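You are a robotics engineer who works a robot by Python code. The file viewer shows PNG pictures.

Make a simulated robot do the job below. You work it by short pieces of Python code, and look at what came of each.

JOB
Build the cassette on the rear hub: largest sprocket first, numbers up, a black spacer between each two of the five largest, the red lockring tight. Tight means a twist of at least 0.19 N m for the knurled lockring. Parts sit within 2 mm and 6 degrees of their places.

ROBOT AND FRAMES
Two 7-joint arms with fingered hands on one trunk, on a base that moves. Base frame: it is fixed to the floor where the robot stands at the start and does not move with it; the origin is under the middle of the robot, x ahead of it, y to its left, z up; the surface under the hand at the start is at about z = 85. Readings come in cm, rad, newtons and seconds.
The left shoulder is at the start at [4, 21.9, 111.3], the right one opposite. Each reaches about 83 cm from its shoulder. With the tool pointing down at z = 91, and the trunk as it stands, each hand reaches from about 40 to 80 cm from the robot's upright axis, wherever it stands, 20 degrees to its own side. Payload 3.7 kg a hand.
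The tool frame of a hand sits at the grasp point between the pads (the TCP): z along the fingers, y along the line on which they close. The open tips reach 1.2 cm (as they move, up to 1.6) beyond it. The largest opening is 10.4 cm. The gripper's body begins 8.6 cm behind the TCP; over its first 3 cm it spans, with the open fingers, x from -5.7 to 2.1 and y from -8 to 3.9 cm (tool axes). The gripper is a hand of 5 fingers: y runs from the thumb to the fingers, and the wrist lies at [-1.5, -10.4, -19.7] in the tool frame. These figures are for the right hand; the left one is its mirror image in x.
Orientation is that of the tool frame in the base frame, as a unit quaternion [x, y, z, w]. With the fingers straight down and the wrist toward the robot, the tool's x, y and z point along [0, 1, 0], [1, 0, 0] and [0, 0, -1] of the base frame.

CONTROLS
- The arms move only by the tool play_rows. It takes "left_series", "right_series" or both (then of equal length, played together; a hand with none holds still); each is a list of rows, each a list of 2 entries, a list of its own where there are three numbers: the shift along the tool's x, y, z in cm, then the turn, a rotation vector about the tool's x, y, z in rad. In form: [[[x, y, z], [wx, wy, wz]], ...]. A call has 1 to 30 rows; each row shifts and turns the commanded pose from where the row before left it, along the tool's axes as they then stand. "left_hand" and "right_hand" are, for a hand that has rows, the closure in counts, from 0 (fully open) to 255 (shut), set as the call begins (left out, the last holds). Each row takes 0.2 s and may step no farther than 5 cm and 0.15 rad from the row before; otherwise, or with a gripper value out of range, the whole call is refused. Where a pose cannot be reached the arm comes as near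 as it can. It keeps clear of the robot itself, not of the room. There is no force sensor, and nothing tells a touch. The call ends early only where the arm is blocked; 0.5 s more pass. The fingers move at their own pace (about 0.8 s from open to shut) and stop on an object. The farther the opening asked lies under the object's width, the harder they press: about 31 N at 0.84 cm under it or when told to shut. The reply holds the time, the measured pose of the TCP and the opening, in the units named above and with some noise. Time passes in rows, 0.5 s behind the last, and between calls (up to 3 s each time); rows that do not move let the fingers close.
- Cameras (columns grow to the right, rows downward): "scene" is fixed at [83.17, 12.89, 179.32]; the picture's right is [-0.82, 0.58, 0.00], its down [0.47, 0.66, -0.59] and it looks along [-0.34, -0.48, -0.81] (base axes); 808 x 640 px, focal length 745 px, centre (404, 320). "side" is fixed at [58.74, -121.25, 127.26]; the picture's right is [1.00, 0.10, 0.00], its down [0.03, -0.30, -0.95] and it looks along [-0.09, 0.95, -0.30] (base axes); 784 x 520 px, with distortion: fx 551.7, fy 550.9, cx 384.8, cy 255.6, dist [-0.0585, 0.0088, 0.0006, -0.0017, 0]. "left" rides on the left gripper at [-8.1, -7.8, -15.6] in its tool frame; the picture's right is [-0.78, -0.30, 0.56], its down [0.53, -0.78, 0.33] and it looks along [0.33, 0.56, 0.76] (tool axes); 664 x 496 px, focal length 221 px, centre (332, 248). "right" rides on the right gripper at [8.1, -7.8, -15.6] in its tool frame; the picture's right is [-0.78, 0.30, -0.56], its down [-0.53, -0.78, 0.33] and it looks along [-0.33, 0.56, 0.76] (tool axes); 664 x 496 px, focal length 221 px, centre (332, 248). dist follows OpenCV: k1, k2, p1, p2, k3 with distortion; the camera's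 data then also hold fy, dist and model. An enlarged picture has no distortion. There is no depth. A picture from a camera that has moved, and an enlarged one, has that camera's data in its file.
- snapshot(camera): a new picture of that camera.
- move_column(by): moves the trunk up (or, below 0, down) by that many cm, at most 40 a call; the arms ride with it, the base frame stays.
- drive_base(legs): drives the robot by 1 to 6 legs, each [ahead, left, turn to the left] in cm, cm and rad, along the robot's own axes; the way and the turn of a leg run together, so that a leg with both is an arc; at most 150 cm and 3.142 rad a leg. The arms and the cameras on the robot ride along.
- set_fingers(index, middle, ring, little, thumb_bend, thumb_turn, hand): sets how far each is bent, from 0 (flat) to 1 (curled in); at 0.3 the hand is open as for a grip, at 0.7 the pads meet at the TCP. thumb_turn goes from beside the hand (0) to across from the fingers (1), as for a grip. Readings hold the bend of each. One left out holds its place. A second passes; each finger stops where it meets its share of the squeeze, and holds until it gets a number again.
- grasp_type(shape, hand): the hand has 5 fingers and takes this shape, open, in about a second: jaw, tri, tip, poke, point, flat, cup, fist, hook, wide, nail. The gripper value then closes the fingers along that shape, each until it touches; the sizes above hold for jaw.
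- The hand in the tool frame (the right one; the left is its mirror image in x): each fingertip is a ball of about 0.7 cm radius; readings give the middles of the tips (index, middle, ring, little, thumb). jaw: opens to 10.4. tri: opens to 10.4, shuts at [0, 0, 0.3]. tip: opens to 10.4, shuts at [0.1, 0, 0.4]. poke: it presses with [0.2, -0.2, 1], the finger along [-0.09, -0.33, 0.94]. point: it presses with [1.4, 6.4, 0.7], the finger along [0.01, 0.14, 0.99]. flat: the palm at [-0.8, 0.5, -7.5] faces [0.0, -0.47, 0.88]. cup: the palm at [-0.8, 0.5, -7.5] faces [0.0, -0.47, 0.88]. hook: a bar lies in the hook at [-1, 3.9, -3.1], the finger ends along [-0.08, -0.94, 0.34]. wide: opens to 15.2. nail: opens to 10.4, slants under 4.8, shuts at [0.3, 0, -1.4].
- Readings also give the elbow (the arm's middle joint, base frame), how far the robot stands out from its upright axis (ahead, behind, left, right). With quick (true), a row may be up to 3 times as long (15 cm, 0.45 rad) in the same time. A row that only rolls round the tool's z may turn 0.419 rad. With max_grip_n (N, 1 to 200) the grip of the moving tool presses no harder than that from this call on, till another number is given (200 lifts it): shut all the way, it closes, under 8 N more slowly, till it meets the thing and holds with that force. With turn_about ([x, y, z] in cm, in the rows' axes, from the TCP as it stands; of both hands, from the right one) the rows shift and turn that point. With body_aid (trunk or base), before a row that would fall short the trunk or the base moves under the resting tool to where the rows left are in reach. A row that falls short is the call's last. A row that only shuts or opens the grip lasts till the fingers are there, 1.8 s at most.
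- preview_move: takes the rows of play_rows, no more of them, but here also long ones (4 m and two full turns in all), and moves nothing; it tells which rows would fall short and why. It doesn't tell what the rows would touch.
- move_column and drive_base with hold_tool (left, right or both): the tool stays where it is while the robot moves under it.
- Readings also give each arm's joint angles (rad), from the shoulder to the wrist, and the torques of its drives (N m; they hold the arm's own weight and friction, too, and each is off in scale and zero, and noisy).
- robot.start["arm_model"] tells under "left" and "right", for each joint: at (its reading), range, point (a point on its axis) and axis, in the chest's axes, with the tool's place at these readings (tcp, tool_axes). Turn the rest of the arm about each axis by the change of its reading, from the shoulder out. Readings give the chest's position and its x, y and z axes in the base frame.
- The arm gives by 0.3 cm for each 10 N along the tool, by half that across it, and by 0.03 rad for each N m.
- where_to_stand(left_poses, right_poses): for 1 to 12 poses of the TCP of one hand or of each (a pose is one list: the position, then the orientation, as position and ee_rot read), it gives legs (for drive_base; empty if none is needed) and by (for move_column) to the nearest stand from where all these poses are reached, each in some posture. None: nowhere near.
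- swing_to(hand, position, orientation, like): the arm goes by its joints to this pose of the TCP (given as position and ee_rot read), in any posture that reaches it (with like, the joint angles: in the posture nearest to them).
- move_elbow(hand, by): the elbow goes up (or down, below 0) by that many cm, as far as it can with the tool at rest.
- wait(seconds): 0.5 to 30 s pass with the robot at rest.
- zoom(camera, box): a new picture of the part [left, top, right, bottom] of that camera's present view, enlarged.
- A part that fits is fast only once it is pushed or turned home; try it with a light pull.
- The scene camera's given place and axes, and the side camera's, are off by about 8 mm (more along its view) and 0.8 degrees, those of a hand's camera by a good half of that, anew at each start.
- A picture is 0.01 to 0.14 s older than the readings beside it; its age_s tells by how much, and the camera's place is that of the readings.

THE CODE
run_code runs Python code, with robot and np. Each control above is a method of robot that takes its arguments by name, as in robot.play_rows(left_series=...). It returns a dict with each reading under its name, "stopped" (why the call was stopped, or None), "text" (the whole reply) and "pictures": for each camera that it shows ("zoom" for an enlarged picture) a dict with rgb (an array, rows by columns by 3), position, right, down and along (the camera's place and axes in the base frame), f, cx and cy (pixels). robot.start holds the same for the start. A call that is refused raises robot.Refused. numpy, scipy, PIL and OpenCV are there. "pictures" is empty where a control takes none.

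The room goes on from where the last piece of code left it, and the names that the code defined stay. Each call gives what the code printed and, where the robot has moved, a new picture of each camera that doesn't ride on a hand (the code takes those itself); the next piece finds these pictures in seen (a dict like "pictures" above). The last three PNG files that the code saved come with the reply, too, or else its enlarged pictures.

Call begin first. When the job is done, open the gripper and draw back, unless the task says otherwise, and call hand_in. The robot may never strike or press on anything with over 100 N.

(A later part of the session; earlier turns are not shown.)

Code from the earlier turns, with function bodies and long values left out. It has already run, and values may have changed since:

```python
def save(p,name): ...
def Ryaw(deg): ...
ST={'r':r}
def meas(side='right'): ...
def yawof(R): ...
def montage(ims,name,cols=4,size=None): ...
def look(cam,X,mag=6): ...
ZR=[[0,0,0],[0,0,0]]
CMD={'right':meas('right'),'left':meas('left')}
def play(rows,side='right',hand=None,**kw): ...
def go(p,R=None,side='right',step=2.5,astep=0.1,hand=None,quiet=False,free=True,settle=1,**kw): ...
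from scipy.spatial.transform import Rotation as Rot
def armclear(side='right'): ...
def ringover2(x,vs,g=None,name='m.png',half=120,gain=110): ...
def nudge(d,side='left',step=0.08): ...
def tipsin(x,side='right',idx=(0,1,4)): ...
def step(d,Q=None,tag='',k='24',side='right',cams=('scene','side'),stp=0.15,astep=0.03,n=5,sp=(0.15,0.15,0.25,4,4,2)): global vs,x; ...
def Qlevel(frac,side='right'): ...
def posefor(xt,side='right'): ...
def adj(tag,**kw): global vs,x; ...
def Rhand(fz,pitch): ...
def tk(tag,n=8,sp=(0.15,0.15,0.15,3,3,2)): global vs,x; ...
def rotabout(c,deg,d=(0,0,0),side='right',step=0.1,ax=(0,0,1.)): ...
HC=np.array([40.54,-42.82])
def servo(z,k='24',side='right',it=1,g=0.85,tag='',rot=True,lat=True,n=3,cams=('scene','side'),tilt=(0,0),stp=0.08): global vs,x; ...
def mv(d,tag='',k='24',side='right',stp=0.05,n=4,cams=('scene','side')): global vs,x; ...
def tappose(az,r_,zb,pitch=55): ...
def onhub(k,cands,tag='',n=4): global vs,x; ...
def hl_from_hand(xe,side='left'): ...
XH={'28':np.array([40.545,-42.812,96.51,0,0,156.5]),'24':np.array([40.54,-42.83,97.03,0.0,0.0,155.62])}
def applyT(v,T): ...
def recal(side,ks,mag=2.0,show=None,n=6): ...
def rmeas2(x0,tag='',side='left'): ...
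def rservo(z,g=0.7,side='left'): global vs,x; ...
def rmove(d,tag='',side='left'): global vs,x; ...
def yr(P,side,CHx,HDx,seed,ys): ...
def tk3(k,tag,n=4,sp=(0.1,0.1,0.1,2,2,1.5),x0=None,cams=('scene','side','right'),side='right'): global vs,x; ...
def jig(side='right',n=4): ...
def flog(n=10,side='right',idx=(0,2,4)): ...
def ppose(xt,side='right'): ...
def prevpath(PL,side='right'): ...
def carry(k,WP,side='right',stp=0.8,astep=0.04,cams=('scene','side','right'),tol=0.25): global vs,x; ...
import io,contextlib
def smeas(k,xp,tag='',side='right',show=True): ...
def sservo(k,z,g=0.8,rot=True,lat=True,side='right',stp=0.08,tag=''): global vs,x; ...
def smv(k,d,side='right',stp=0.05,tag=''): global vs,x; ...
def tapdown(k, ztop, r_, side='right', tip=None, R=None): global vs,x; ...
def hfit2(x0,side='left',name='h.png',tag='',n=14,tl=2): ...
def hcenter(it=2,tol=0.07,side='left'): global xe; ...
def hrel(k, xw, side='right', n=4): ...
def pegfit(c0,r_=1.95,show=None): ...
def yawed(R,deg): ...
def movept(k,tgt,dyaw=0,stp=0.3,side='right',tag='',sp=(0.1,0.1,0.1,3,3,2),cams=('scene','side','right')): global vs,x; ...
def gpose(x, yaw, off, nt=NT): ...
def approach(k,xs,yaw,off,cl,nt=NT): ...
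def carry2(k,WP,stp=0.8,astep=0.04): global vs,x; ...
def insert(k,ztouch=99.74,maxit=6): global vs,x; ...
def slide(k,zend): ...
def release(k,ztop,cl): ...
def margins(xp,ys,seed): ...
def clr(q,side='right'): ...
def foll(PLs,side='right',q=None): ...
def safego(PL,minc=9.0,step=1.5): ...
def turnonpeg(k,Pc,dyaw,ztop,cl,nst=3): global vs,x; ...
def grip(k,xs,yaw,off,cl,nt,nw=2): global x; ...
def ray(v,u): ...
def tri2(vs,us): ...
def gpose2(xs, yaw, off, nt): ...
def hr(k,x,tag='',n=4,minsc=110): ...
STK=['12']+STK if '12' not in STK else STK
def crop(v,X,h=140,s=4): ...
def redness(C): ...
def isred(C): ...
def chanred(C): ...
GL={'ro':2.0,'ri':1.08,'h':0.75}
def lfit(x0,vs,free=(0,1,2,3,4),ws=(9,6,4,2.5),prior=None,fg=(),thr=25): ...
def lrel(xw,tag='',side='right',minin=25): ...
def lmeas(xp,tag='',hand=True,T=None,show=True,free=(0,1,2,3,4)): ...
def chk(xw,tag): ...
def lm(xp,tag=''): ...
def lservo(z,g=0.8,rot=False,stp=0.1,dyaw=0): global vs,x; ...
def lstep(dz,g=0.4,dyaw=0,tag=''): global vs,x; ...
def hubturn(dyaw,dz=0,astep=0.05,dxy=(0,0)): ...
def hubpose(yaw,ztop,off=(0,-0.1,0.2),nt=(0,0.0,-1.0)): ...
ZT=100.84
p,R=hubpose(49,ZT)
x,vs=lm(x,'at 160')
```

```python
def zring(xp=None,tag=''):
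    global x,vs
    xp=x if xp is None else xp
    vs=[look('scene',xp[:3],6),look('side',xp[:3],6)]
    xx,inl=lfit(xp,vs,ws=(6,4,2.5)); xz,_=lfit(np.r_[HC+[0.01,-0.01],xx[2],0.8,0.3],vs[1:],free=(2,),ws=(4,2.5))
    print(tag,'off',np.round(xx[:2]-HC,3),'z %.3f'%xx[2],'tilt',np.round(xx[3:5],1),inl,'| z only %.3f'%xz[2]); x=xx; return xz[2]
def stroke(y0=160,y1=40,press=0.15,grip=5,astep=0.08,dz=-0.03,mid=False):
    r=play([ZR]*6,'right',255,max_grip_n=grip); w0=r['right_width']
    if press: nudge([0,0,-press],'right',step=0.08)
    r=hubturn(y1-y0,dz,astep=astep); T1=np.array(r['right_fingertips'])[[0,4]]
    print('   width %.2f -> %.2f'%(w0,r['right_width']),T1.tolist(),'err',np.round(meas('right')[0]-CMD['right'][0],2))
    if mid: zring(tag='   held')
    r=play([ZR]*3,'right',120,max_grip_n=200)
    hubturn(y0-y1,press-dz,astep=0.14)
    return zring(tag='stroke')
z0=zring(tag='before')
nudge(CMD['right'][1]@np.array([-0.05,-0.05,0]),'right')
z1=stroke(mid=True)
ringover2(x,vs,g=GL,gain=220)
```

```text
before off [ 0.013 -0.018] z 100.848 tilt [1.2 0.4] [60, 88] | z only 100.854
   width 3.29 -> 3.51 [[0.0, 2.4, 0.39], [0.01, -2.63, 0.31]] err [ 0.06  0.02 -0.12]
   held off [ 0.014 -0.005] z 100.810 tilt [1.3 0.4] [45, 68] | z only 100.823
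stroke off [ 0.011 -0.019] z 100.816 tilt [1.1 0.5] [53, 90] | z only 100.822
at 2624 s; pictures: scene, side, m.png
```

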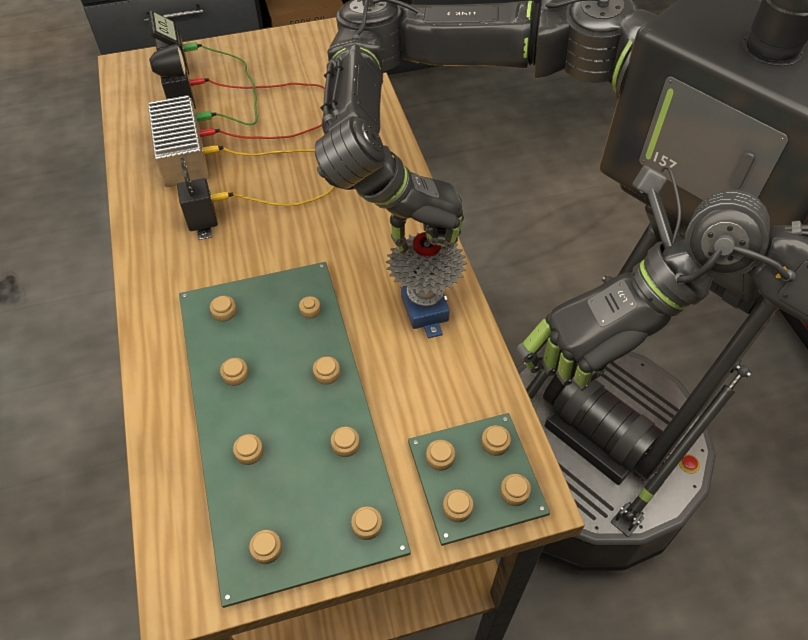

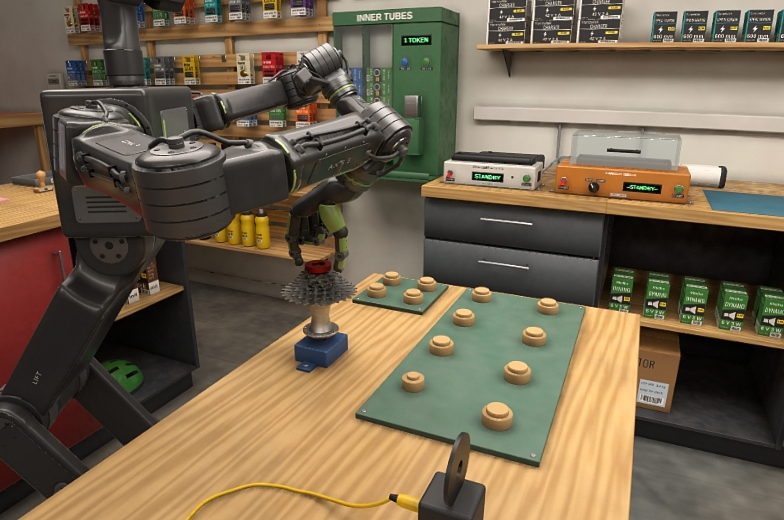

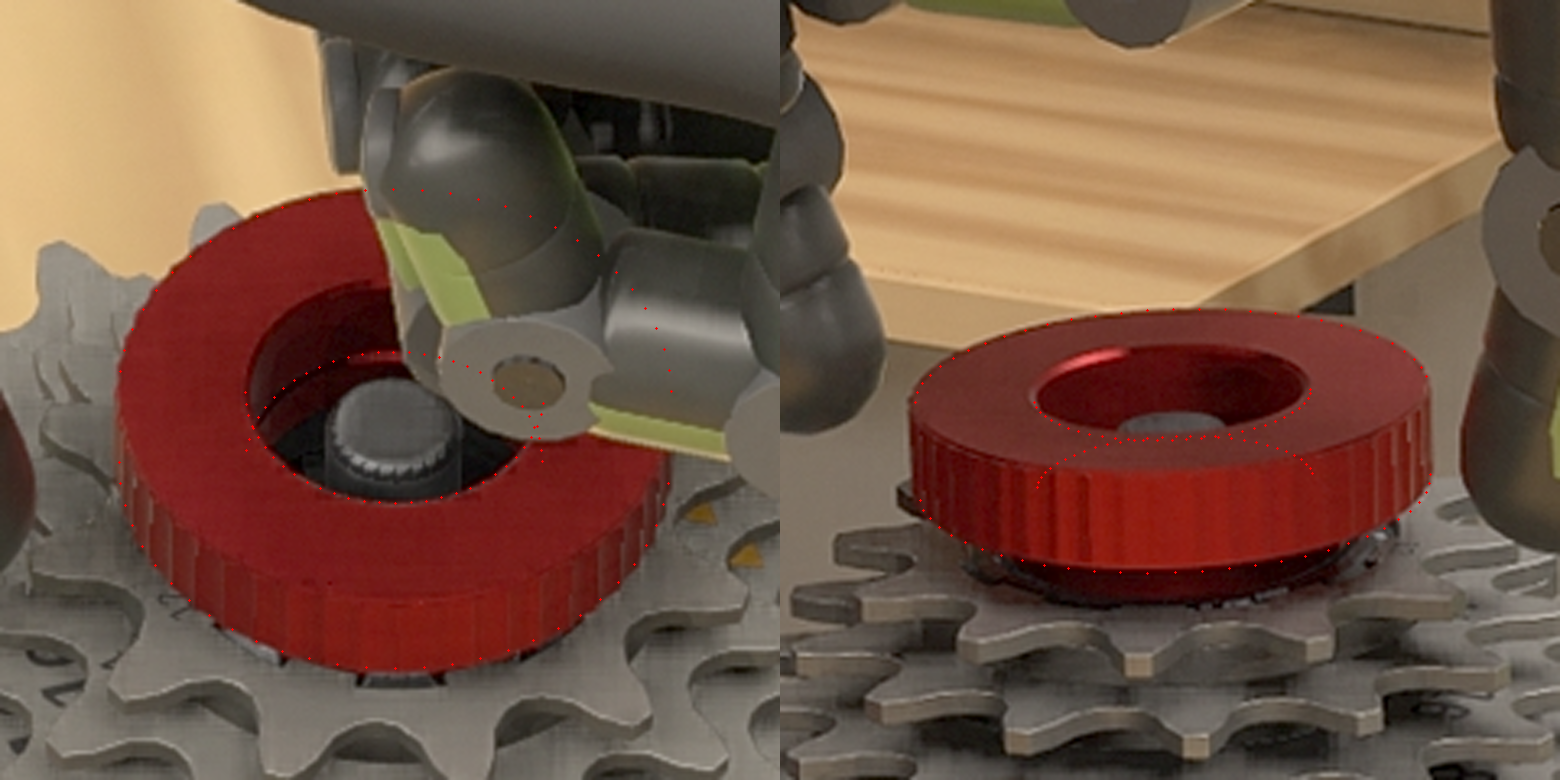

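```python
ZS=[z0,z1]
for i in range(6):
    zt=max(ZS[-1]+0.12,100.70); nudge([0,0,zt-CMD['right'][0][2]],'right')
    z=stroke(press=0.0,dz=-0.03); ZS.append(z); print('   descent %.3f'%(ZS[-2]-ZS[-1]),armclear())
    if ZS[-2]-ZS[-1]<0.015 or np.hypot(*x[3:5])>3: break
ringover2(x,vs,g=GL,gain=220)
```

```text
width 3.39 -> 3.36 [[0.09, 2.5, 0.42], [0.04, -2.69, 0.28]] err [-0.03  0.11 -0.09]
stroke off [ 0.011 -0.018] z 100.784 tilt [1.1 0.5] [57, 91] | z only 100.790
   descent 0.032 ([29.5, 21.5], [32.51, -67.59, 117.06])
   width 3.68 -> 3.53 [[0.09, 2.43, 0.46], [0.0, -2.65, 0.25]] err [-0.27  0.58  0.09]
stroke off [ 0.01 -0.02] z 100.756 tilt [1.1 0.5] [57, 86] | z only 100.761
   descent 0.029 ([29.3, 21.3], [32.5, -67.62, 116.55])
   width 3.44 -> 3.35 [[-0.01, 2.17, 0.32], [-0.01, -2.59, 0.22]] err [-0.45  0.64 -0.08]
stroke off [ 0.011 -0.017] z 100.727 tilt [1.1 0.5] [59, 97] | z only 100.732
   descent 0.029 ([28.7, 20.9], [32.51, -67.72, 115.48])
   width 3.53 -> 3.36 [[-0.02, 2.08, 0.35], [0.18, -2.63, 0.21]] err [-0.49  1.04  0.13]
stroke off [ 0.01  -0.017] z 100.701 tilt [1.1 0.7] [55, 87] | z only 100.708
   descent 0.025 ([28.7, 21.0], [32.51, -67.43, 115.59])
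   width 3.19 -> 2.10 [[0.07, 1.34, 0.47], [0.01, -2.3, 0.16]] err [-0.83  1.2   0.01]
stroke off [ 0.008 -0.02 ] z 100.674 tilt [1.1 0.7] [56, 84] | z only 100.682
   descent 0.026 ([28.7, 20.7], [32.54, -67.21, 115.43])
   width 2.13 -> 0.57 [[0.26, 0.43, 0.38], [0.03, -1.77, 0.17]] err [-1.2   1.69 -0.05]
stroke off [-0.003 -0.003] z 100.650 tilt [1.1 0.8] [57, 79] | z only 100.664
   descent 0.017 ([28.5, 20.8], [32.47, -67.21, 115.02])
at 2711 s; pictures: scene, side, m.png
```

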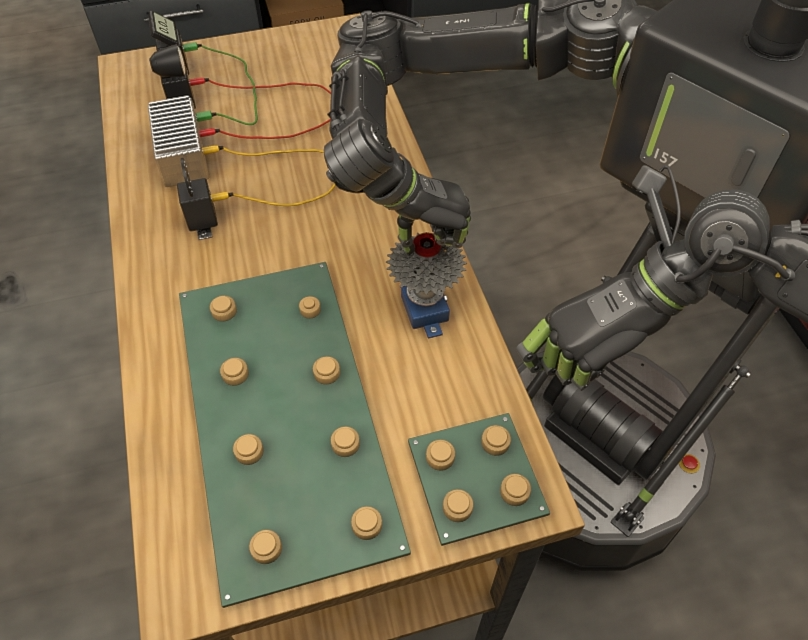

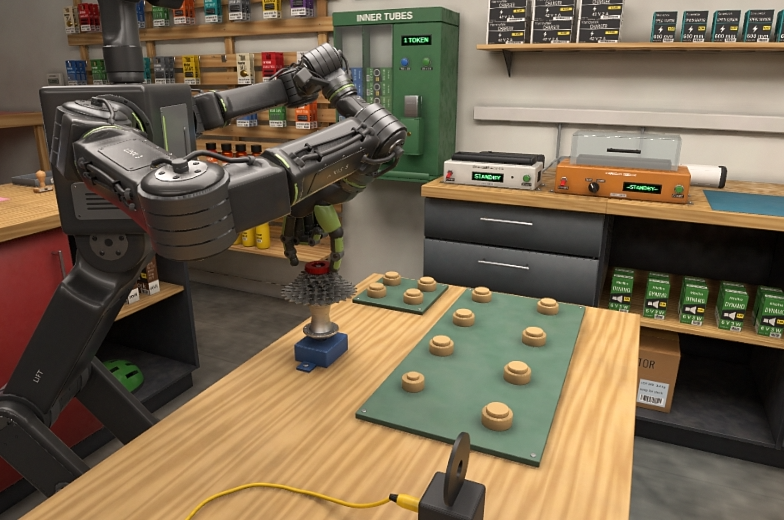

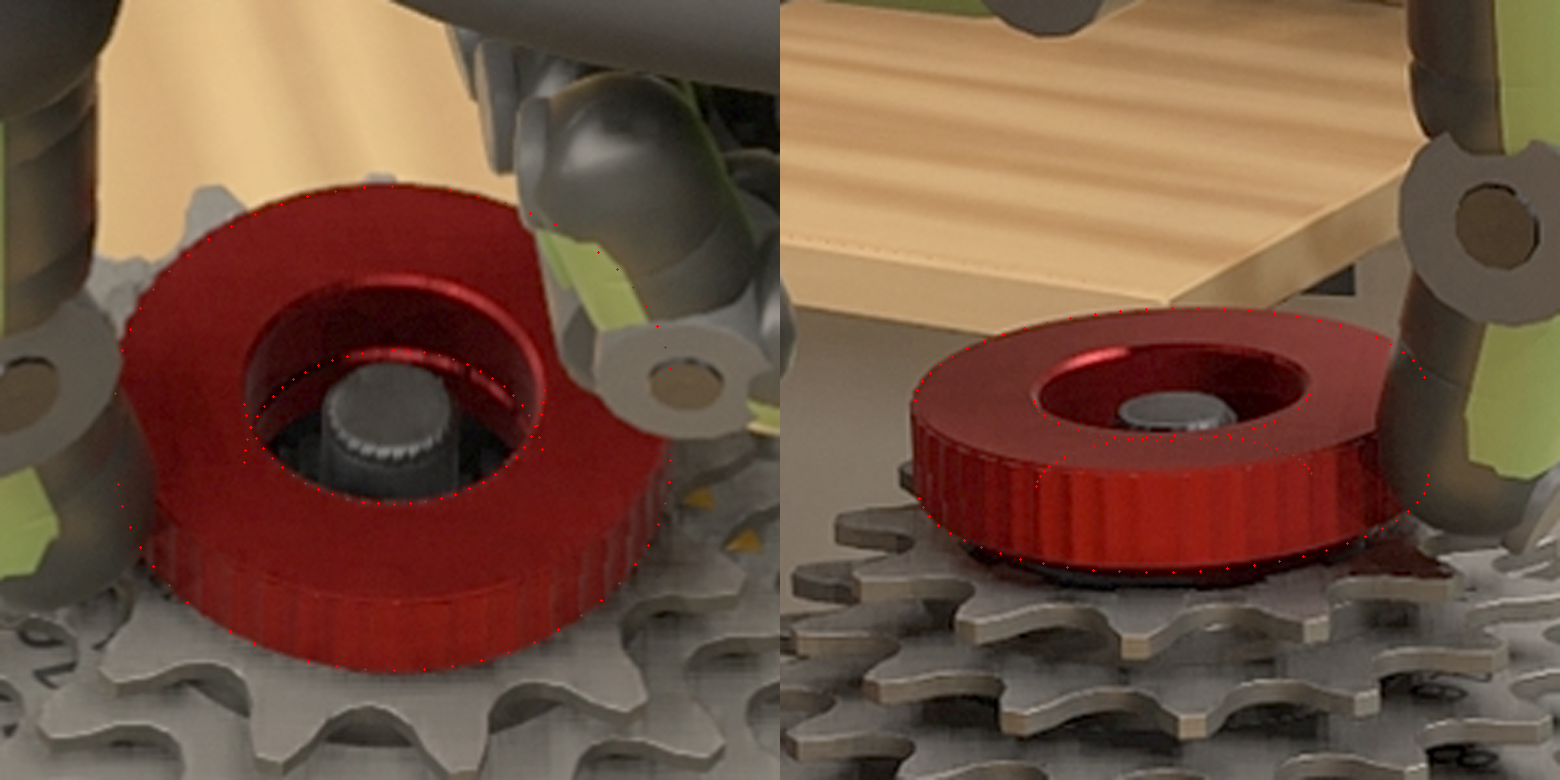

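```python
p1,R1=meas('right'); print(p1-CMD['right'][0], np.degrees(Rot.from_matrix(R1@CMD['right'][1].T).as_rotvec()), ST['r']['robot x, y, heading'])
r=play([ZR]*3,'right',100,max_grip_n=200)
nudge([0,0,2.0],'right',step=0.4)
p1,R1=meas('right'); print(p1-CMD['right'][0], np.degrees(Rot.from_matrix(R1@CMD['right'][1].T).as_rotvec()))
zring(tag='now')
xs=x.copy()
for k in STK: 
    onhub(k,[XH[k]],k,n=2)
x=xs
montage([v['rgb'] for v in vs],'m.png',cols=2)
```

```text
[-0.89   0.666 -0.042] [-0.094 -0.066  0.622] [0.97, -25.75, 0.176]
[-0.99   0.666 -0.172] [-0.347 -0.103  0.622]
now off [ 0.007 -0.013] z 100.659 tilt [1.3 0.4] [85, 92] | z only 100.672
12 [ 40.56 -42.81  99.58   0.06   0.1  155.25] sc 188
14 [ 40.56 -42.81  99.05   0.23  -0.04 155.37] sc 206
16 [ 40.55 -42.81  98.53   0.18   0.11 155.34] sc 298
18 [ 40.55 -42.8   98.03   0.12   0.06 155.31] sc 382
21 [ 40.56 -42.8   97.53   0.09   0.01 156.2 ] sc 421
24 [ 40.54 -42.84  97.02   0.02   0.03 155.58] sc 491
28 [ 40.55 -42.81  96.51   0.13   0.07 156.55] sc 595
at 2713 s; pictures: scene, side, m.png
```

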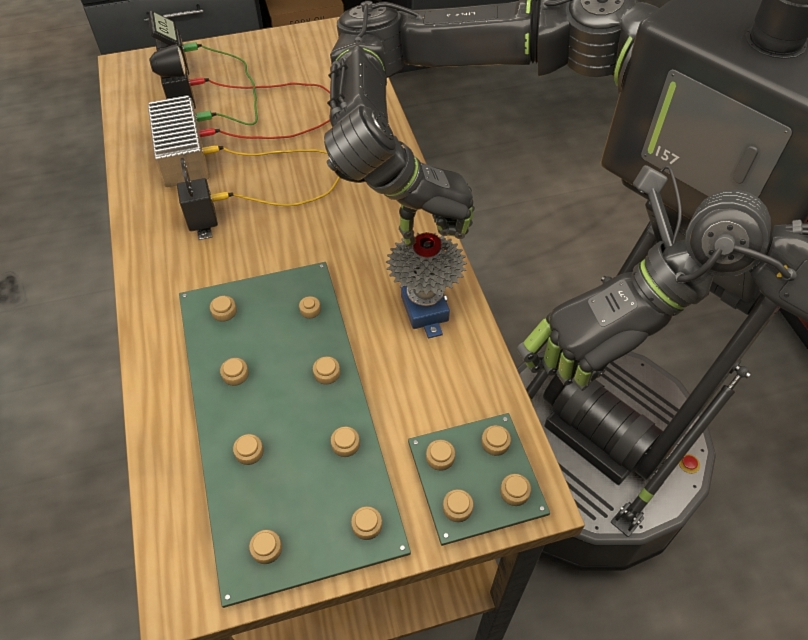

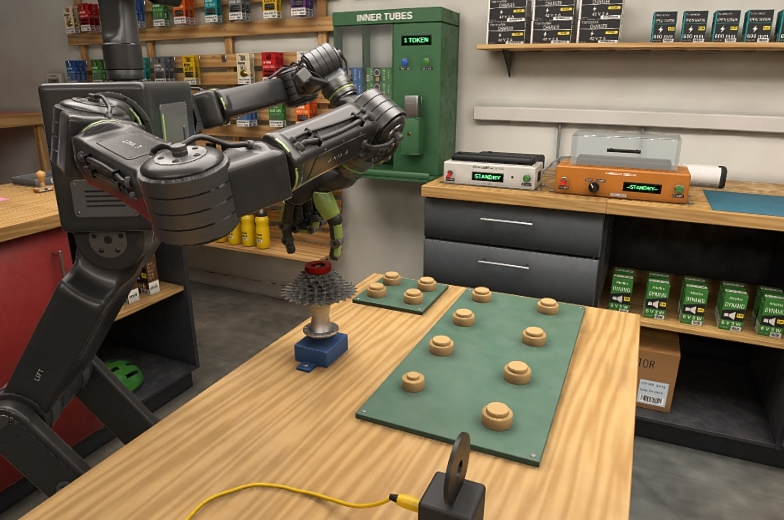

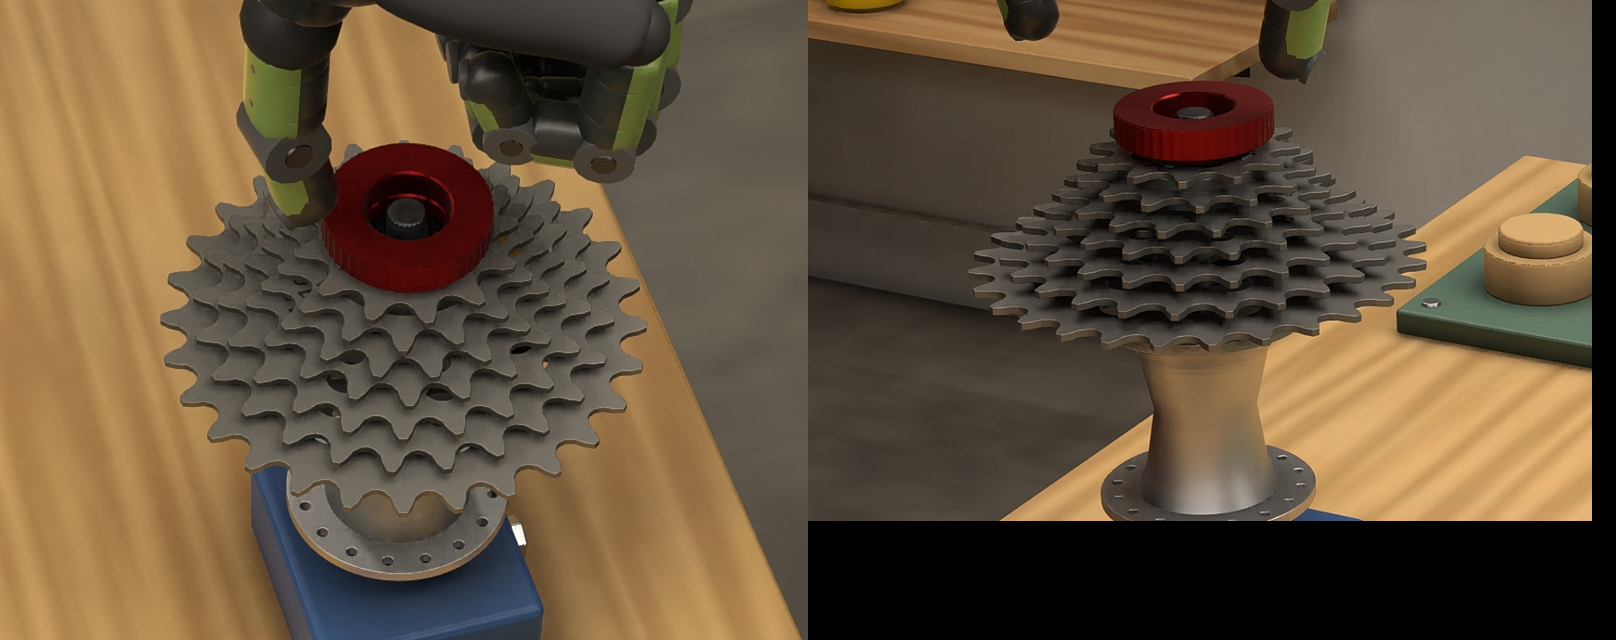

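```python
def mavg(n=3):
    P=[];Q=[]
    for i in range(n):
        ST['r']=robot.wait(seconds=0.5); p,R=meas('right'); P.append(p); Q.append(R)
    return np.mean(P,0),Rot.from_matrix(np.array(Q)).mean().as_matrix()
CMD['right']=mavg(4)
p,R=hubpose(160,102.7); go(p,R,step=0.3,quiet=True,free=False)
pm,Rm=mavg(3); print('start err',np.round(pm-CMD['right'][0],2)); lrel(np.r_[HC,100.66,0,0,0],'160')
for rep in range(2):
    hubturn(-120,0,astep=0.08); pm,Rm=mavg(3); print('40 err',np.round(pm-CMD['right'][0],2),np.round(np.degrees(Rot.from_matrix(Rm@CMD['right'][1].T).as_rotvec()),2)); lrel(np.r_[HC,100.66,0,0,0],'40')
    hubturn(120,0,astep=0.14); pm,Rm=mavg(3); print('160 err',np.round(pm-CMD['right'][0],2),np.round(np.degrees(Rot.from_matrix(Rm@CMD['right'][1].T).as_rotvec()),2)); lrel(np.r_[HC,100.66,0,0,0],'160')
print(CMD['right'][0]-np.r_[HC,0])
print(ST['r']['text'][:1500])
save(look('right',x[:3],2.8),'m.png')
```

```text
start err [-0.02  0.11  0.02]
    160 in hand [ 0.02 -0.32  2.28] n [ 0.003 -0.02 ] inl [101] | tips over top [1.82 2.02] r [4.23 3.56]
40 err [0.23 0.22 0.11] [ 0.21 -0.35  0.31]
    40 in hand [ 0.02 -0.44  2.21] n [-0.024 -0.009] inl [113] | tips over top [1.79 1.91] r [4.34 3.45]
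160 err [0.24 0.2  0.07] [ 0.23 -0.12 -0.01]
    160 in hand [ 0.08 -0.21  2.36] n [ 0.008 -0.022] inl [96] | tips over top [1.89 2.11] r [4.13 3.66]
40 err [0.3  0.12 0.05] [ 0.32 -0.4   0.2 ]
    40 in hand [ 0.06 -0.53  2.24] n [-0.02  -0.002] inl [110] | tips over top [1.85 1.92] r [4.41 3.38]
160 err [0.21 0.03 0.1 ] [ 0.   -0.    0.05]
    160 in hand [ 0.11 -0.15  2.38] n [ 0.022 -0.018] inl [108] | tips over top [1.92 2.11] r [4.07 3.73]
[ -0.094   0.034 102.9  ]
clock: 2742.9
left_position: [43.92, -12.07, 111.0]
left_ee_rot: [0.82, 0.572, -0.001, 0.0]
left_width: 4.78
left_shape: nail
left_bend: [0.6, 0.93, 0.95, 0.96, 0.39, 1.0]
left_fingertips: [[-0.07, 3.14, -1.41], [0.91, -0.34, -4.75], [2.45, -0.81, -5.55], [3.6, -0.74, -6.17], [-0.01, -3.18, -1.37]]
left_joint angles: [1.799, 0.693, -1.452, 2.044, 1.36, -1.299, 0.89]
left_joint torques: [13.13, -0.29, 5.84, -1.16, -0.58, 0.59, -0.01]
left_elbow: [22.29, 19.14, 125.98]
right_position: [40.66, -42.76, 103.0]
right_ee_rot: [-0.574, 0.819, 0.0, 0.0]
right_width: 6.54
right_shape: tip
right_bend: [0.46, 0.93, 0.95, 0.96, 0.44, 1.0]
right_fingertips: [[-0.01, 3.88, 0.38], [-0.8, -0.34, -4.7], [-2.46, -0.74, -5.6], [-3.69, -0.76, -6.31], [-0.07, -3.91, 0.33]]
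right_joint angles: [1.368, 0.93, -1.199, 1.752, 2.15, -1.904, -1.637]
right_joint torques: [12.28, 1.03, 5.59, 0.42, 0.65, -0.04, 0.04]
right_elbow: [32.79, -66.99, 116.87]
trunk travel left (down, up): [-43.7, 3.5]
robot x, y, heading: [0.97, -25.75, 0.176]
stands out: [52.2, 31.8, 47.1, 53.7]
chest position: [1.32, -25.8, 119.85]
chest axes: [[0.9848, 0.1737, -0.0024], [-0.1737, 0.9848, 0.0006], [0.0025, -0.0002, 1.0]]
at 2743 s; pictures: scene, side, m.png
```

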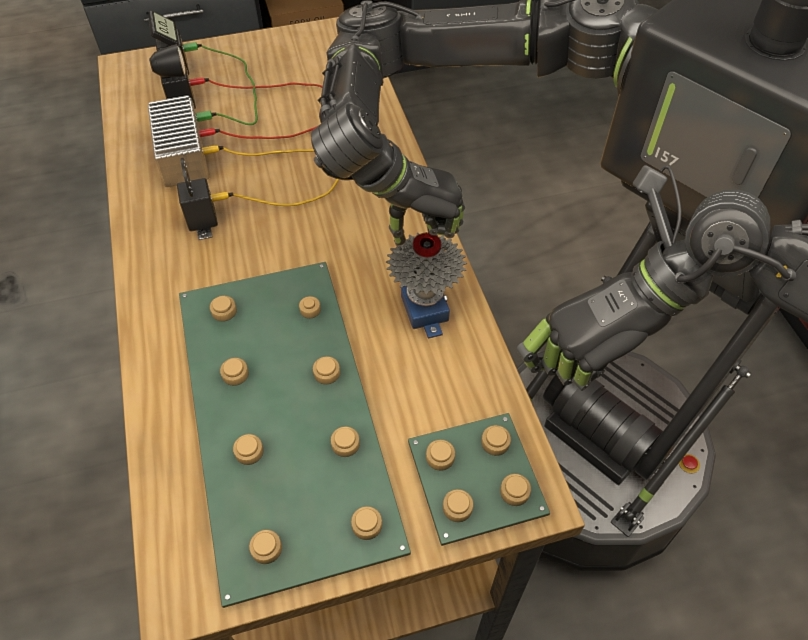

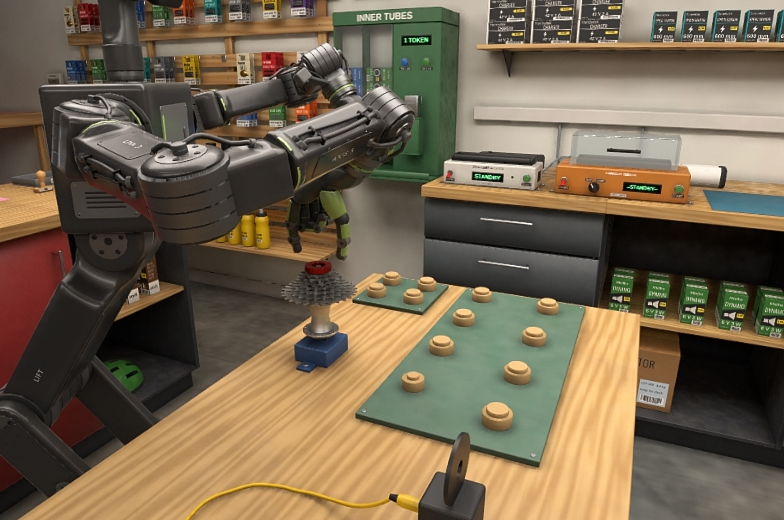

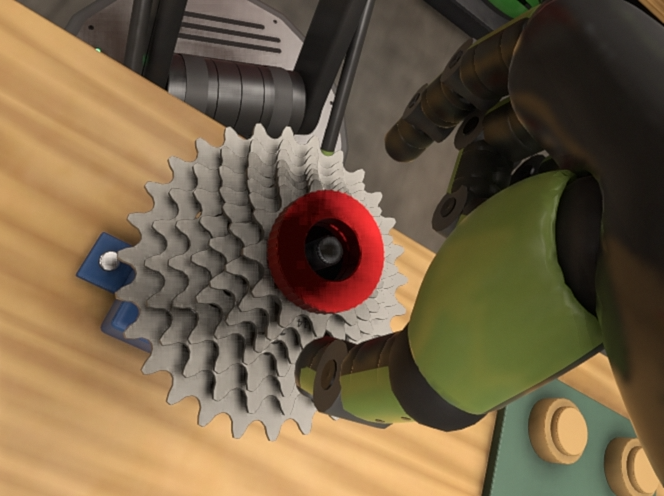

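```python
def centre(ztool,tol=0.07,off=(0,-0.17),zr=None):
    zr=x[2] if zr is None else zr
    for i in range(4):
        with contextlib.redirect_stdout(io.StringIO()): c,nn=lrel(np.r_[HC,zr,0,0,0])
        # slide along the camera ray to the depth that the measured tool height gives
        R=CMD['right'][1]; d=R@np.array([c[0]-off[0],c[1]-off[1],0]); d[2]=0
        if np.linalg.norm(d)<tol: break
        nudge(d*0.8,'right',step=0.15)
    pm,Rm=mavg(2)
    print('   centred',np.round(c,2),'TCP-HC',np.round(pm-np.r_[HC,zr],2),'yaw %.1f'%yawof(Rm))
    # re-base the bookkeeping on the ideal pose
    p,R=CMD['right']; Rn=Rot.from_rotvec(0.5*Rot.from_matrix(Rm@R.T).as_rotvec()).as_matrix()@R
    CMD['right']=(np.r_[HC-(Rn@np.r_[off,0])[:2],0.5*(p[2]+pm[2])],Rn)
    return pm
centre(0)
p,R=CMD['right']; go([p[0],p[1],100.80],Ryaw(160),step=0.3,quiet=True,free=False)
pm0=centre(0)
r=play([ZR]*6,'right',255,max_grip_n=5)
def st(tag):
    r=ST['r']; pm,Rm=meas('right'); print(tag,'TCP-HC',np.round(pm-np.r_[HC,0],2),'w %.2f'%r['right_width'],np.array(r['right_fingertips'])[[0,4]].tolist(),'tq',np.round(r['right_joint torques'],2))
st('closed'); lrel(np.r_[HC,100.66,0,0,0],'closed')
for i in range(4):
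    hubturn(-30,-0.008,astep=0.06); st('yaw %.0f'%yawof(CMD['right'][1])); lrel(np.r_[HC,100.66,0,0,0],'')
    if np.linalg.norm(meas('right')[0][:2]-HC)>0.55: break
r=play([ZR]*3,'right',112,max_grip_n=200); st('open'); lrel(np.r_[HC,100.66,0,0,0],'open')
zring(tag='after')
ringover2(x,vs,g=GL,gain=220)
```

```text
centred [ 0.02 -0.19  2.34] TCP-HC [0.01 0.21 2.38] yaw 160.0
   centred [ 0.   -0.15  0.24] TCP-HC [0.07 0.13 0.15] yaw 160.0
closed TCP-HC [  0.07   0.15 100.82] w 3.53 [[0.01, 2.53, 0.38], [-0.04, -2.62, 0.34]] tq [13.25  1.18  6.12  0.25  0.64 -0.08  0.04]
    closed in hand [-0.   -0.19  0.19] n [ 0.013 -0.057] inl [89] | tips over top [-0.35 -0.02] r [2.7  2.44]
yaw 130 TCP-HC [  0.17   0.06 100.79] w 3.50 [[0.01, 2.53, 0.38], [0.04, -2.52, 0.31]] tq [11.33  1.69  6.55 -0.47  0.61  0.41  0.05]
     in hand [-0.02 -0.12  0.44] n [ 0.038 -0.08 ] inl [75] | tips over top [-0.15  0.32] r [2.65 2.38]
yaw 100 TCP-HC [  0.16   0.05 100.86] w 3.55 [[-0.01, 2.41, 0.37], [0.01, -2.54, 0.24]] tq [ 9.87  2.33  6.22 -0.16  0.36  0.7  -0.01]
     in hand [ 0.07 -0.25  0.36] n [ 0.016 -0.07 ] inl [75] | tips over top [-0.2   0.28] r [2.66 2.28]
yaw 70 TCP-HC [  0.31   0.22 100.87] w 3.56 [[-0.01, 2.41, 0.37], [0.01, -2.54, 0.24]] tq [ 8.51  2.65  6.42 -0.91 -0.21  0.85  0.06]
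     in hand [ 0.18 -0.35  0.19] n [-0.002 -0.045] inl [76] | tips over top [-0.3   0.05] r [2.75 2.2 ]
yaw 40 TCP-HC [  0.38   0.15 100.76] w 3.56 [[-0.08, 2.29, 0.28], [-0.1, -2.77, 0.33]] tq [ 6.95  3.02  5.5  -1.03 -0.92  0.76  0.05]
     in hand [ 0.17 -0.46  0.21] n [ 0.006 -0.01 ] inl [92] | tips over top [-0.09 -0.09] r [2.76 2.33]
open TCP-HC [  0.43   0.16 100.74] w 5.84 [[0.06, 3.57, 0.32], [-0.04, -3.69, 0.31]] tq [ 6.53  2.65  5.15 -0.26 -0.31  0.62  0.04]
    open in hand [ 0.21 -0.49  0.19] n [-0.01  -0.013] inl [109] | tips over top [-0.18 -0.08] r [4.06 3.21]
after off [ 0.006 -0.005] z 100.627 tilt [1.4 0.5] [44, 95] | z only 100.641
at 2763 s; pictures: scene, side, m.png
```

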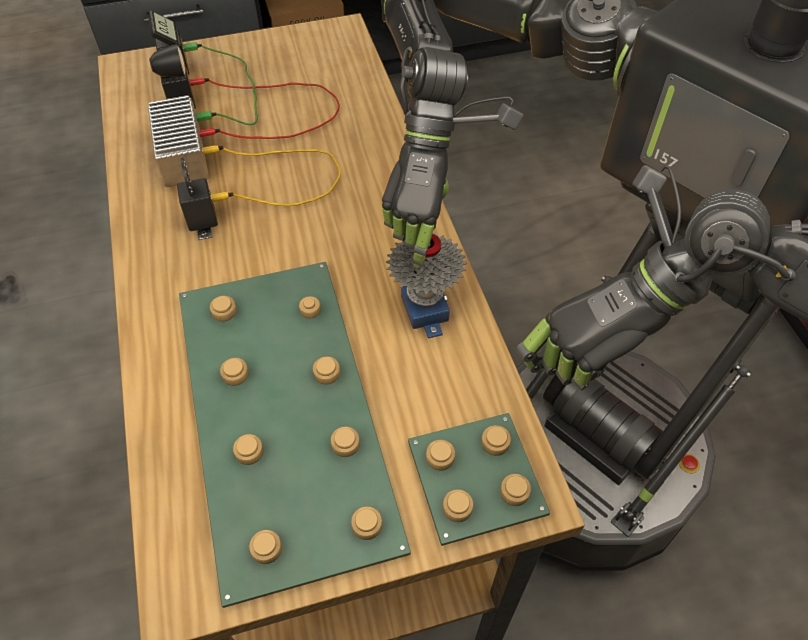

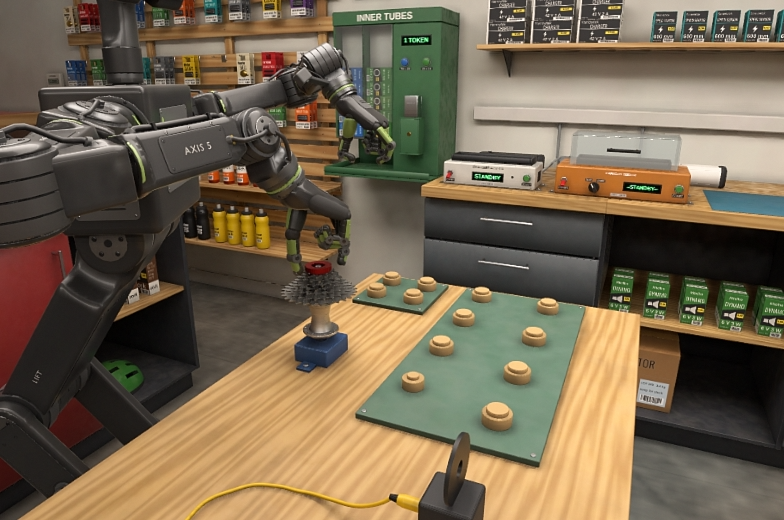

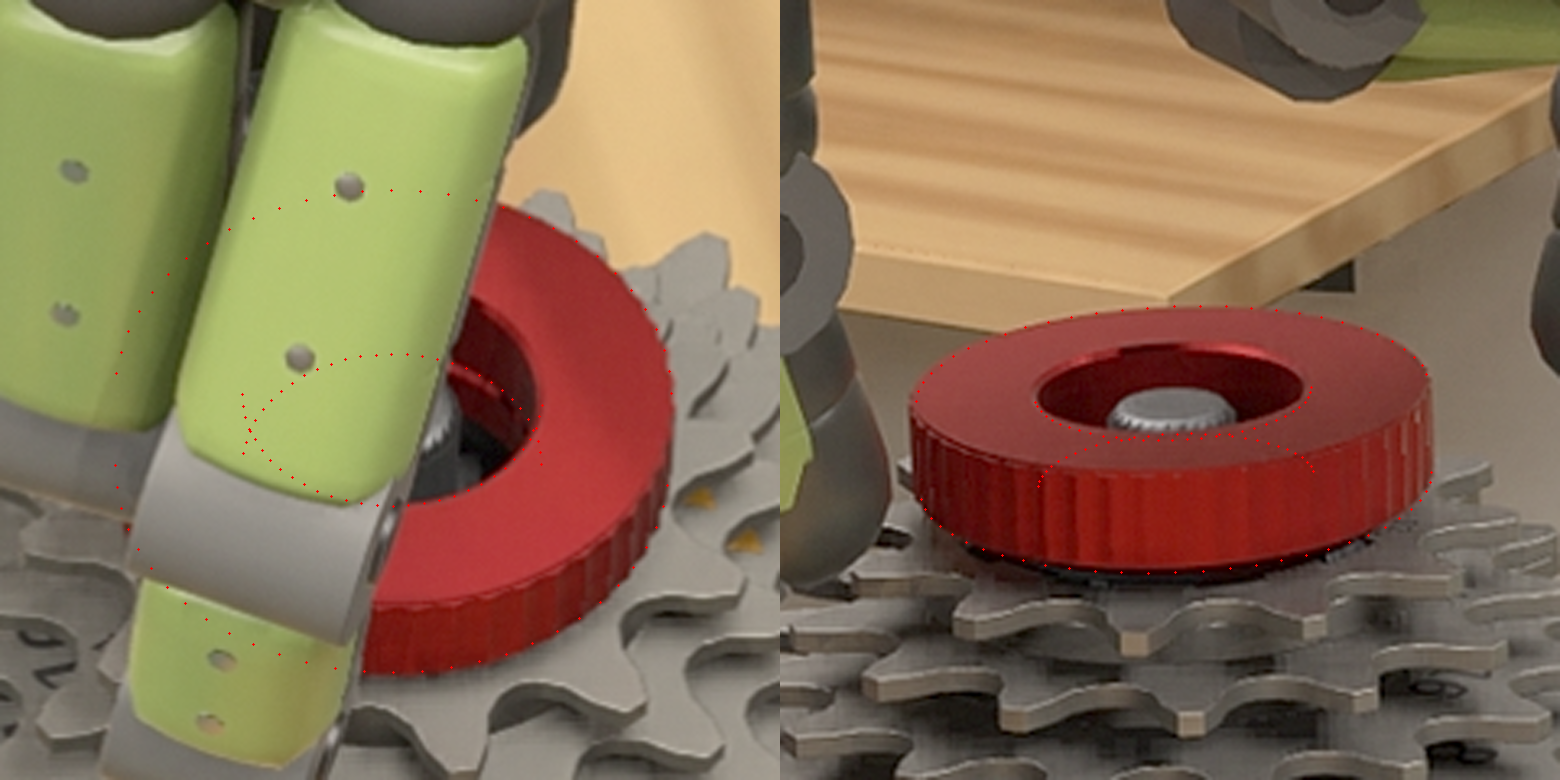

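```python
def centre(tol=0.07,off=(0,-0.22),offt=(0,-0.03),zr=None):
    zr=x[2] if zr is None else zr
    for i in range(4):
        with contextlib.redirect_stdout(io.StringIO()): c,nn=lrel(np.r_[HC,zr,0,0,0])
        R=CMD['right'][1]; d=R@np.array([c[0]-off[0],c[1]-off[1],0]); d[2]=0
        assert np.linalg.norm(d)<1.0
        if np.linalg.norm(d)<tol: break
        nudge(d*0.8,'right',step=0.15)
    pm,Rm=mavg(2)
    p,R=CMD['right']; Rn=Rot.from_rotvec(0.5*Rot.from_matrix(Rm@R.T).as_rotvec()).as_matrix()@R
    CMD['right']=(np.r_[HC-(Rn@np.r_[offt,0])[:2],0.5*(p[2]+pm[2])],Rn)
    print('   centred',np.round(c,2),'TCP',np.round(pm-np.r_[HC,0],2),'yaw %.1f'%yawof(Rm),'it',i)
    return pm
def setyaw(y,zt):
    p,R=CMD['right']; hubturn(y-yawof(R),zt-p[2],astep=0.12)
    go(CMD['right'][0],Ryaw(y),step=0.1,quiet=True,free=False,settle=0)
def stroke2(zt,y0=160,y1=40,grip=5,nseg=2):
    setyaw(y0,zt); pm0=centre()
    r=play([ZR]*5,'right',255,max_grip_n=grip); w=[r['right_width']]; ok=True
    for i in range(nseg):
        r=hubturn((y1-y0)/nseg,0,astep=0.07); w.append(r['right_width']); e=meas('right')[0]-pm0
        if np.linalg.norm(e[:2])>0.5 or r['right_width']<2.9: ok=False; break
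    r=play([ZR]*3,'right',112,max_grip_n=200)
    with contextlib.redirect_stdout(io.StringIO()): c,nn=lrel(np.r_[HC,x[2],0,0,0])
    print('   widths',w,'moved',np.round(e,2),'in hand',np.round(c,2))
    return zring(tag='stroke'),ok
nudge(CMD['right'][1]@np.array([0.18,-0.22,0]),'right'); centre()
ZS=[100.641]
for i in range(5):
    z,ok=stroke2(max(ZS[-1]+0.1,100.70)); ZS.append(z); print('   descent %.3f'%(ZS[-2]-ZS[-1]))
    if not ok or ZS[-2]-ZS[-1]<0.018 or np.hypot(*x[3:5])>3: break
ringover2(x,vs,g=GL,gain=220)
```

```text
centred [-0.01 -0.18  0.21] TCP [ -0.01   0.2  100.84] yaw 40.4 it 1
   centred [-0.06 -0.24  0.36] TCP [ -0.02   0.01 100.87] yaw 160.2 it 1
   widths [3.31, 3.21, 3.35] moved [0.09 0.17 0.07] in hand [-0.1  -0.15  0.19]
stroke off [ 0.005 -0.007] z 100.596 tilt [1.4 0.4] [51, 99] | z only 100.607
   descent 0.034
   centred [-0.02 -0.16  0.22] TCP [  0.03   0.12 100.66] yaw 160.2 it 2
   widths [3.35, 3.44, 3.48] moved [ 0.06 -0.03 -0.01] in hand [ 0.04 -0.28  0.1 ]
stroke off [ 0.009 -0.004] z 100.560 tilt [1.4 0.4] [49, 104] | z only 100.573
   descent 0.033
   centred [-0.04 -0.23  0.21] TCP [  0.01   0.2  100.55] yaw 160.0 it 2
   widths [3.44, 3.33, 3.38] moved [-0.01  0.02  0.02] in hand [-0.17 -0.2   0.1 ]
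stroke off [ 0.007 -0.008] z 100.529 tilt [1.4 0.4] [55, 103] | z only 100.540
   descent 0.033
   centred [-0.   -0.22  0.25] TCP [  0.02   0.21 100.65] yaw 160.2 it 3
   widths [3.57, 3.61, 3.39] moved [ 0.04 -0.14  0.06] in hand [ 0.06 -0.19  0.16]
stroke off [ 0.004 -0.009] z 100.496 tilt [1.4 0.2] [55, 103] | z only 100.506
   descent 0.034
   centred [-0.03 -0.25  0.26] TCP [ -0.14   0.19 100.69] yaw 160.0 it 1
   widths [3.31, 3.25, 3.26] moved [0.16 0.06 0.07] in hand [-0.03 -0.2   0.14]
stroke off [ 0.001 -0.008] z 100.471 tilt [1.1 0.1] [54, 97] | z only 100.480
   descent 0.026
at 2854 s; pictures: scene, side, m.png
```

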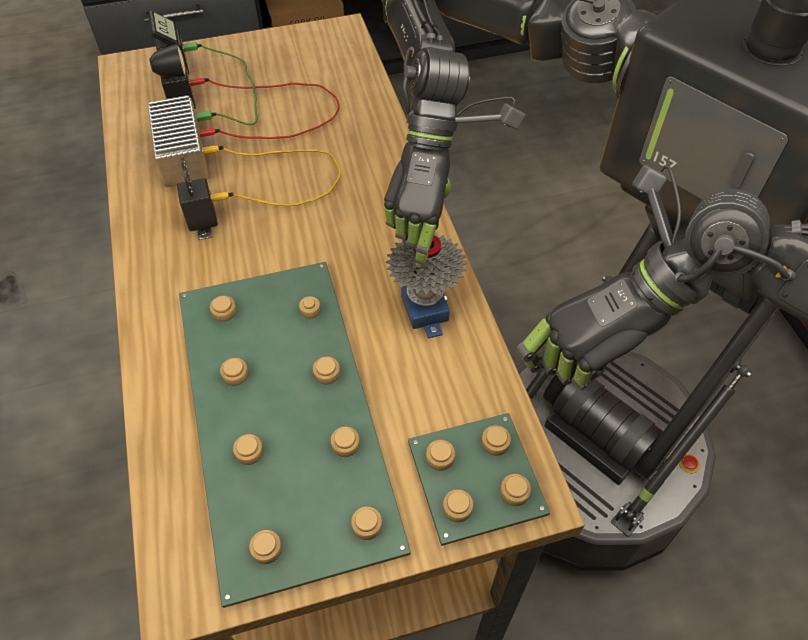

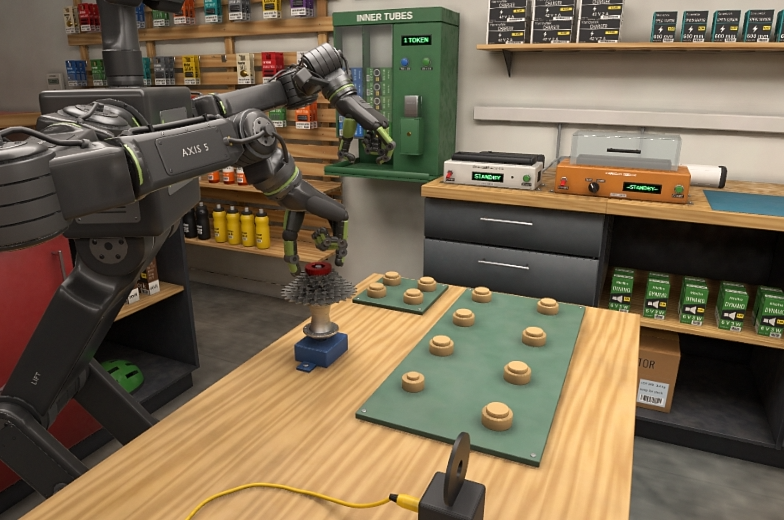

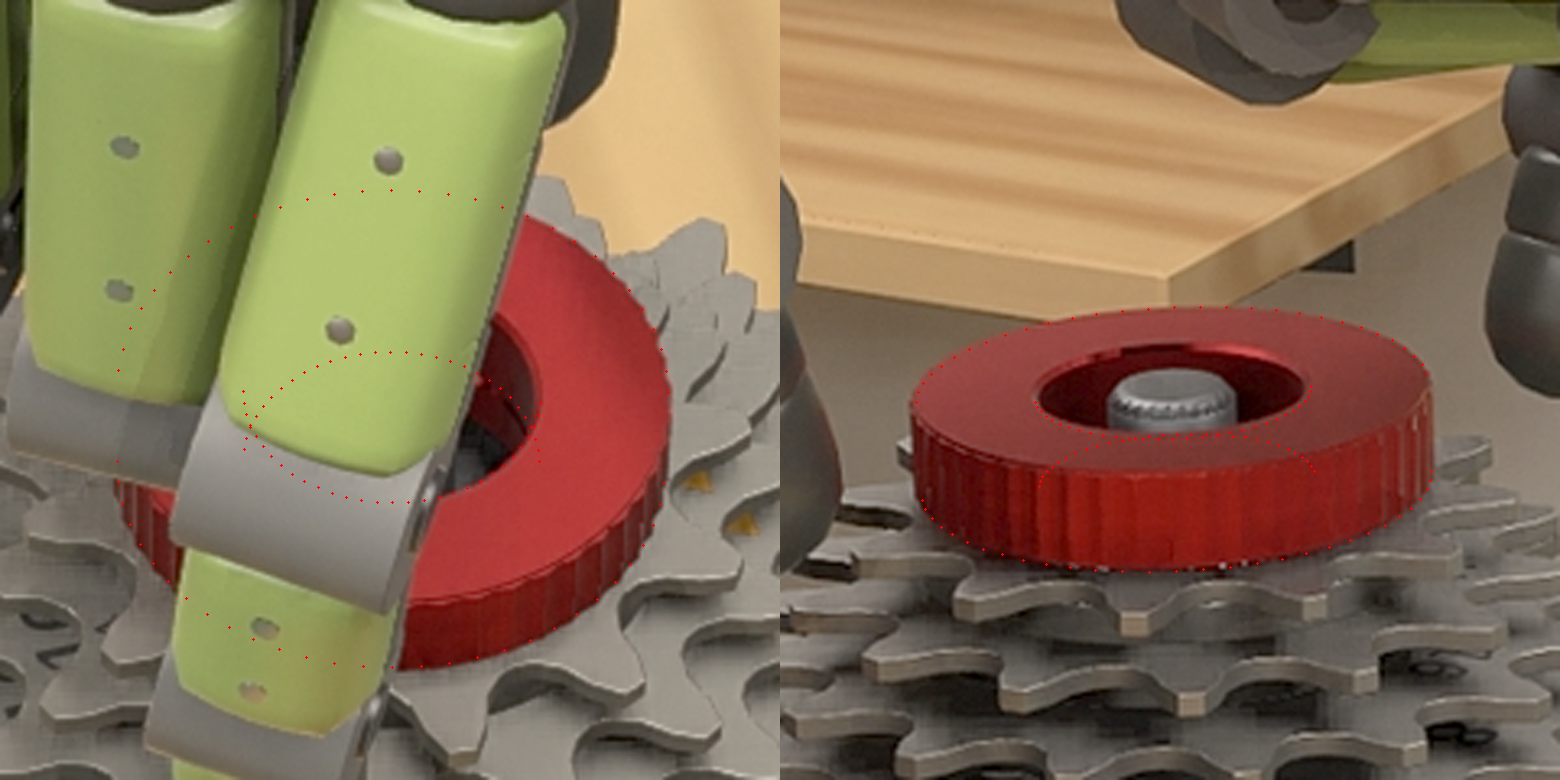

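```python
for i in range(6):
    z,ok=stroke2(100.70); ZS.append(z); print('   descent %.3f'%(ZS[-2]-ZS[-1]))
    if not ok or ZS[-2]-ZS[-1]<0.018 or np.hypot(*x[3:5])>3: break
ringover2(x,vs,g=GL,gain=220)
```

```text
centred [-0.04 -0.26  0.35] TCP [  0.03   0.13 100.73] yaw 160.4 it 0
   widths [3.67, 3.68, 3.68] moved [-0.09 -0.07 -0.06] in hand [-0.1  -0.22  0.23]
stroke off [-0.   -0.01] z 100.444 tilt [1.  0.1] [55, 93] | z only 100.449
   descent 0.031
   centred [ 0.03 -0.22  0.43] TCP [  0.04   0.16 100.8 ] yaw 159.9 it 1
   widths [3.51, 3.38, 3.24] moved [ 0.1  -0.08 -0.04] in hand [-0.09 -0.21  0.29]
stroke off [ 0.007 -0.008] z 100.414 tilt [0.8 0.2] [58, 111] | z only 100.417
   descent 0.032
   centred [ 0.03 -0.22  0.34] TCP [  0.11   0.24 100.62] yaw 159.9 it 0
   widths [2.95, 2.51] moved [-0.17  0.15  0.48] in hand [-0.11 -0.29  0.41]
stroke off [0.003 0.004] z 100.402 tilt [0.6 0.4] [45, 77] | z only 100.407
   descent 0.010
at 2899 s; pictures: scene, side, m.png
```

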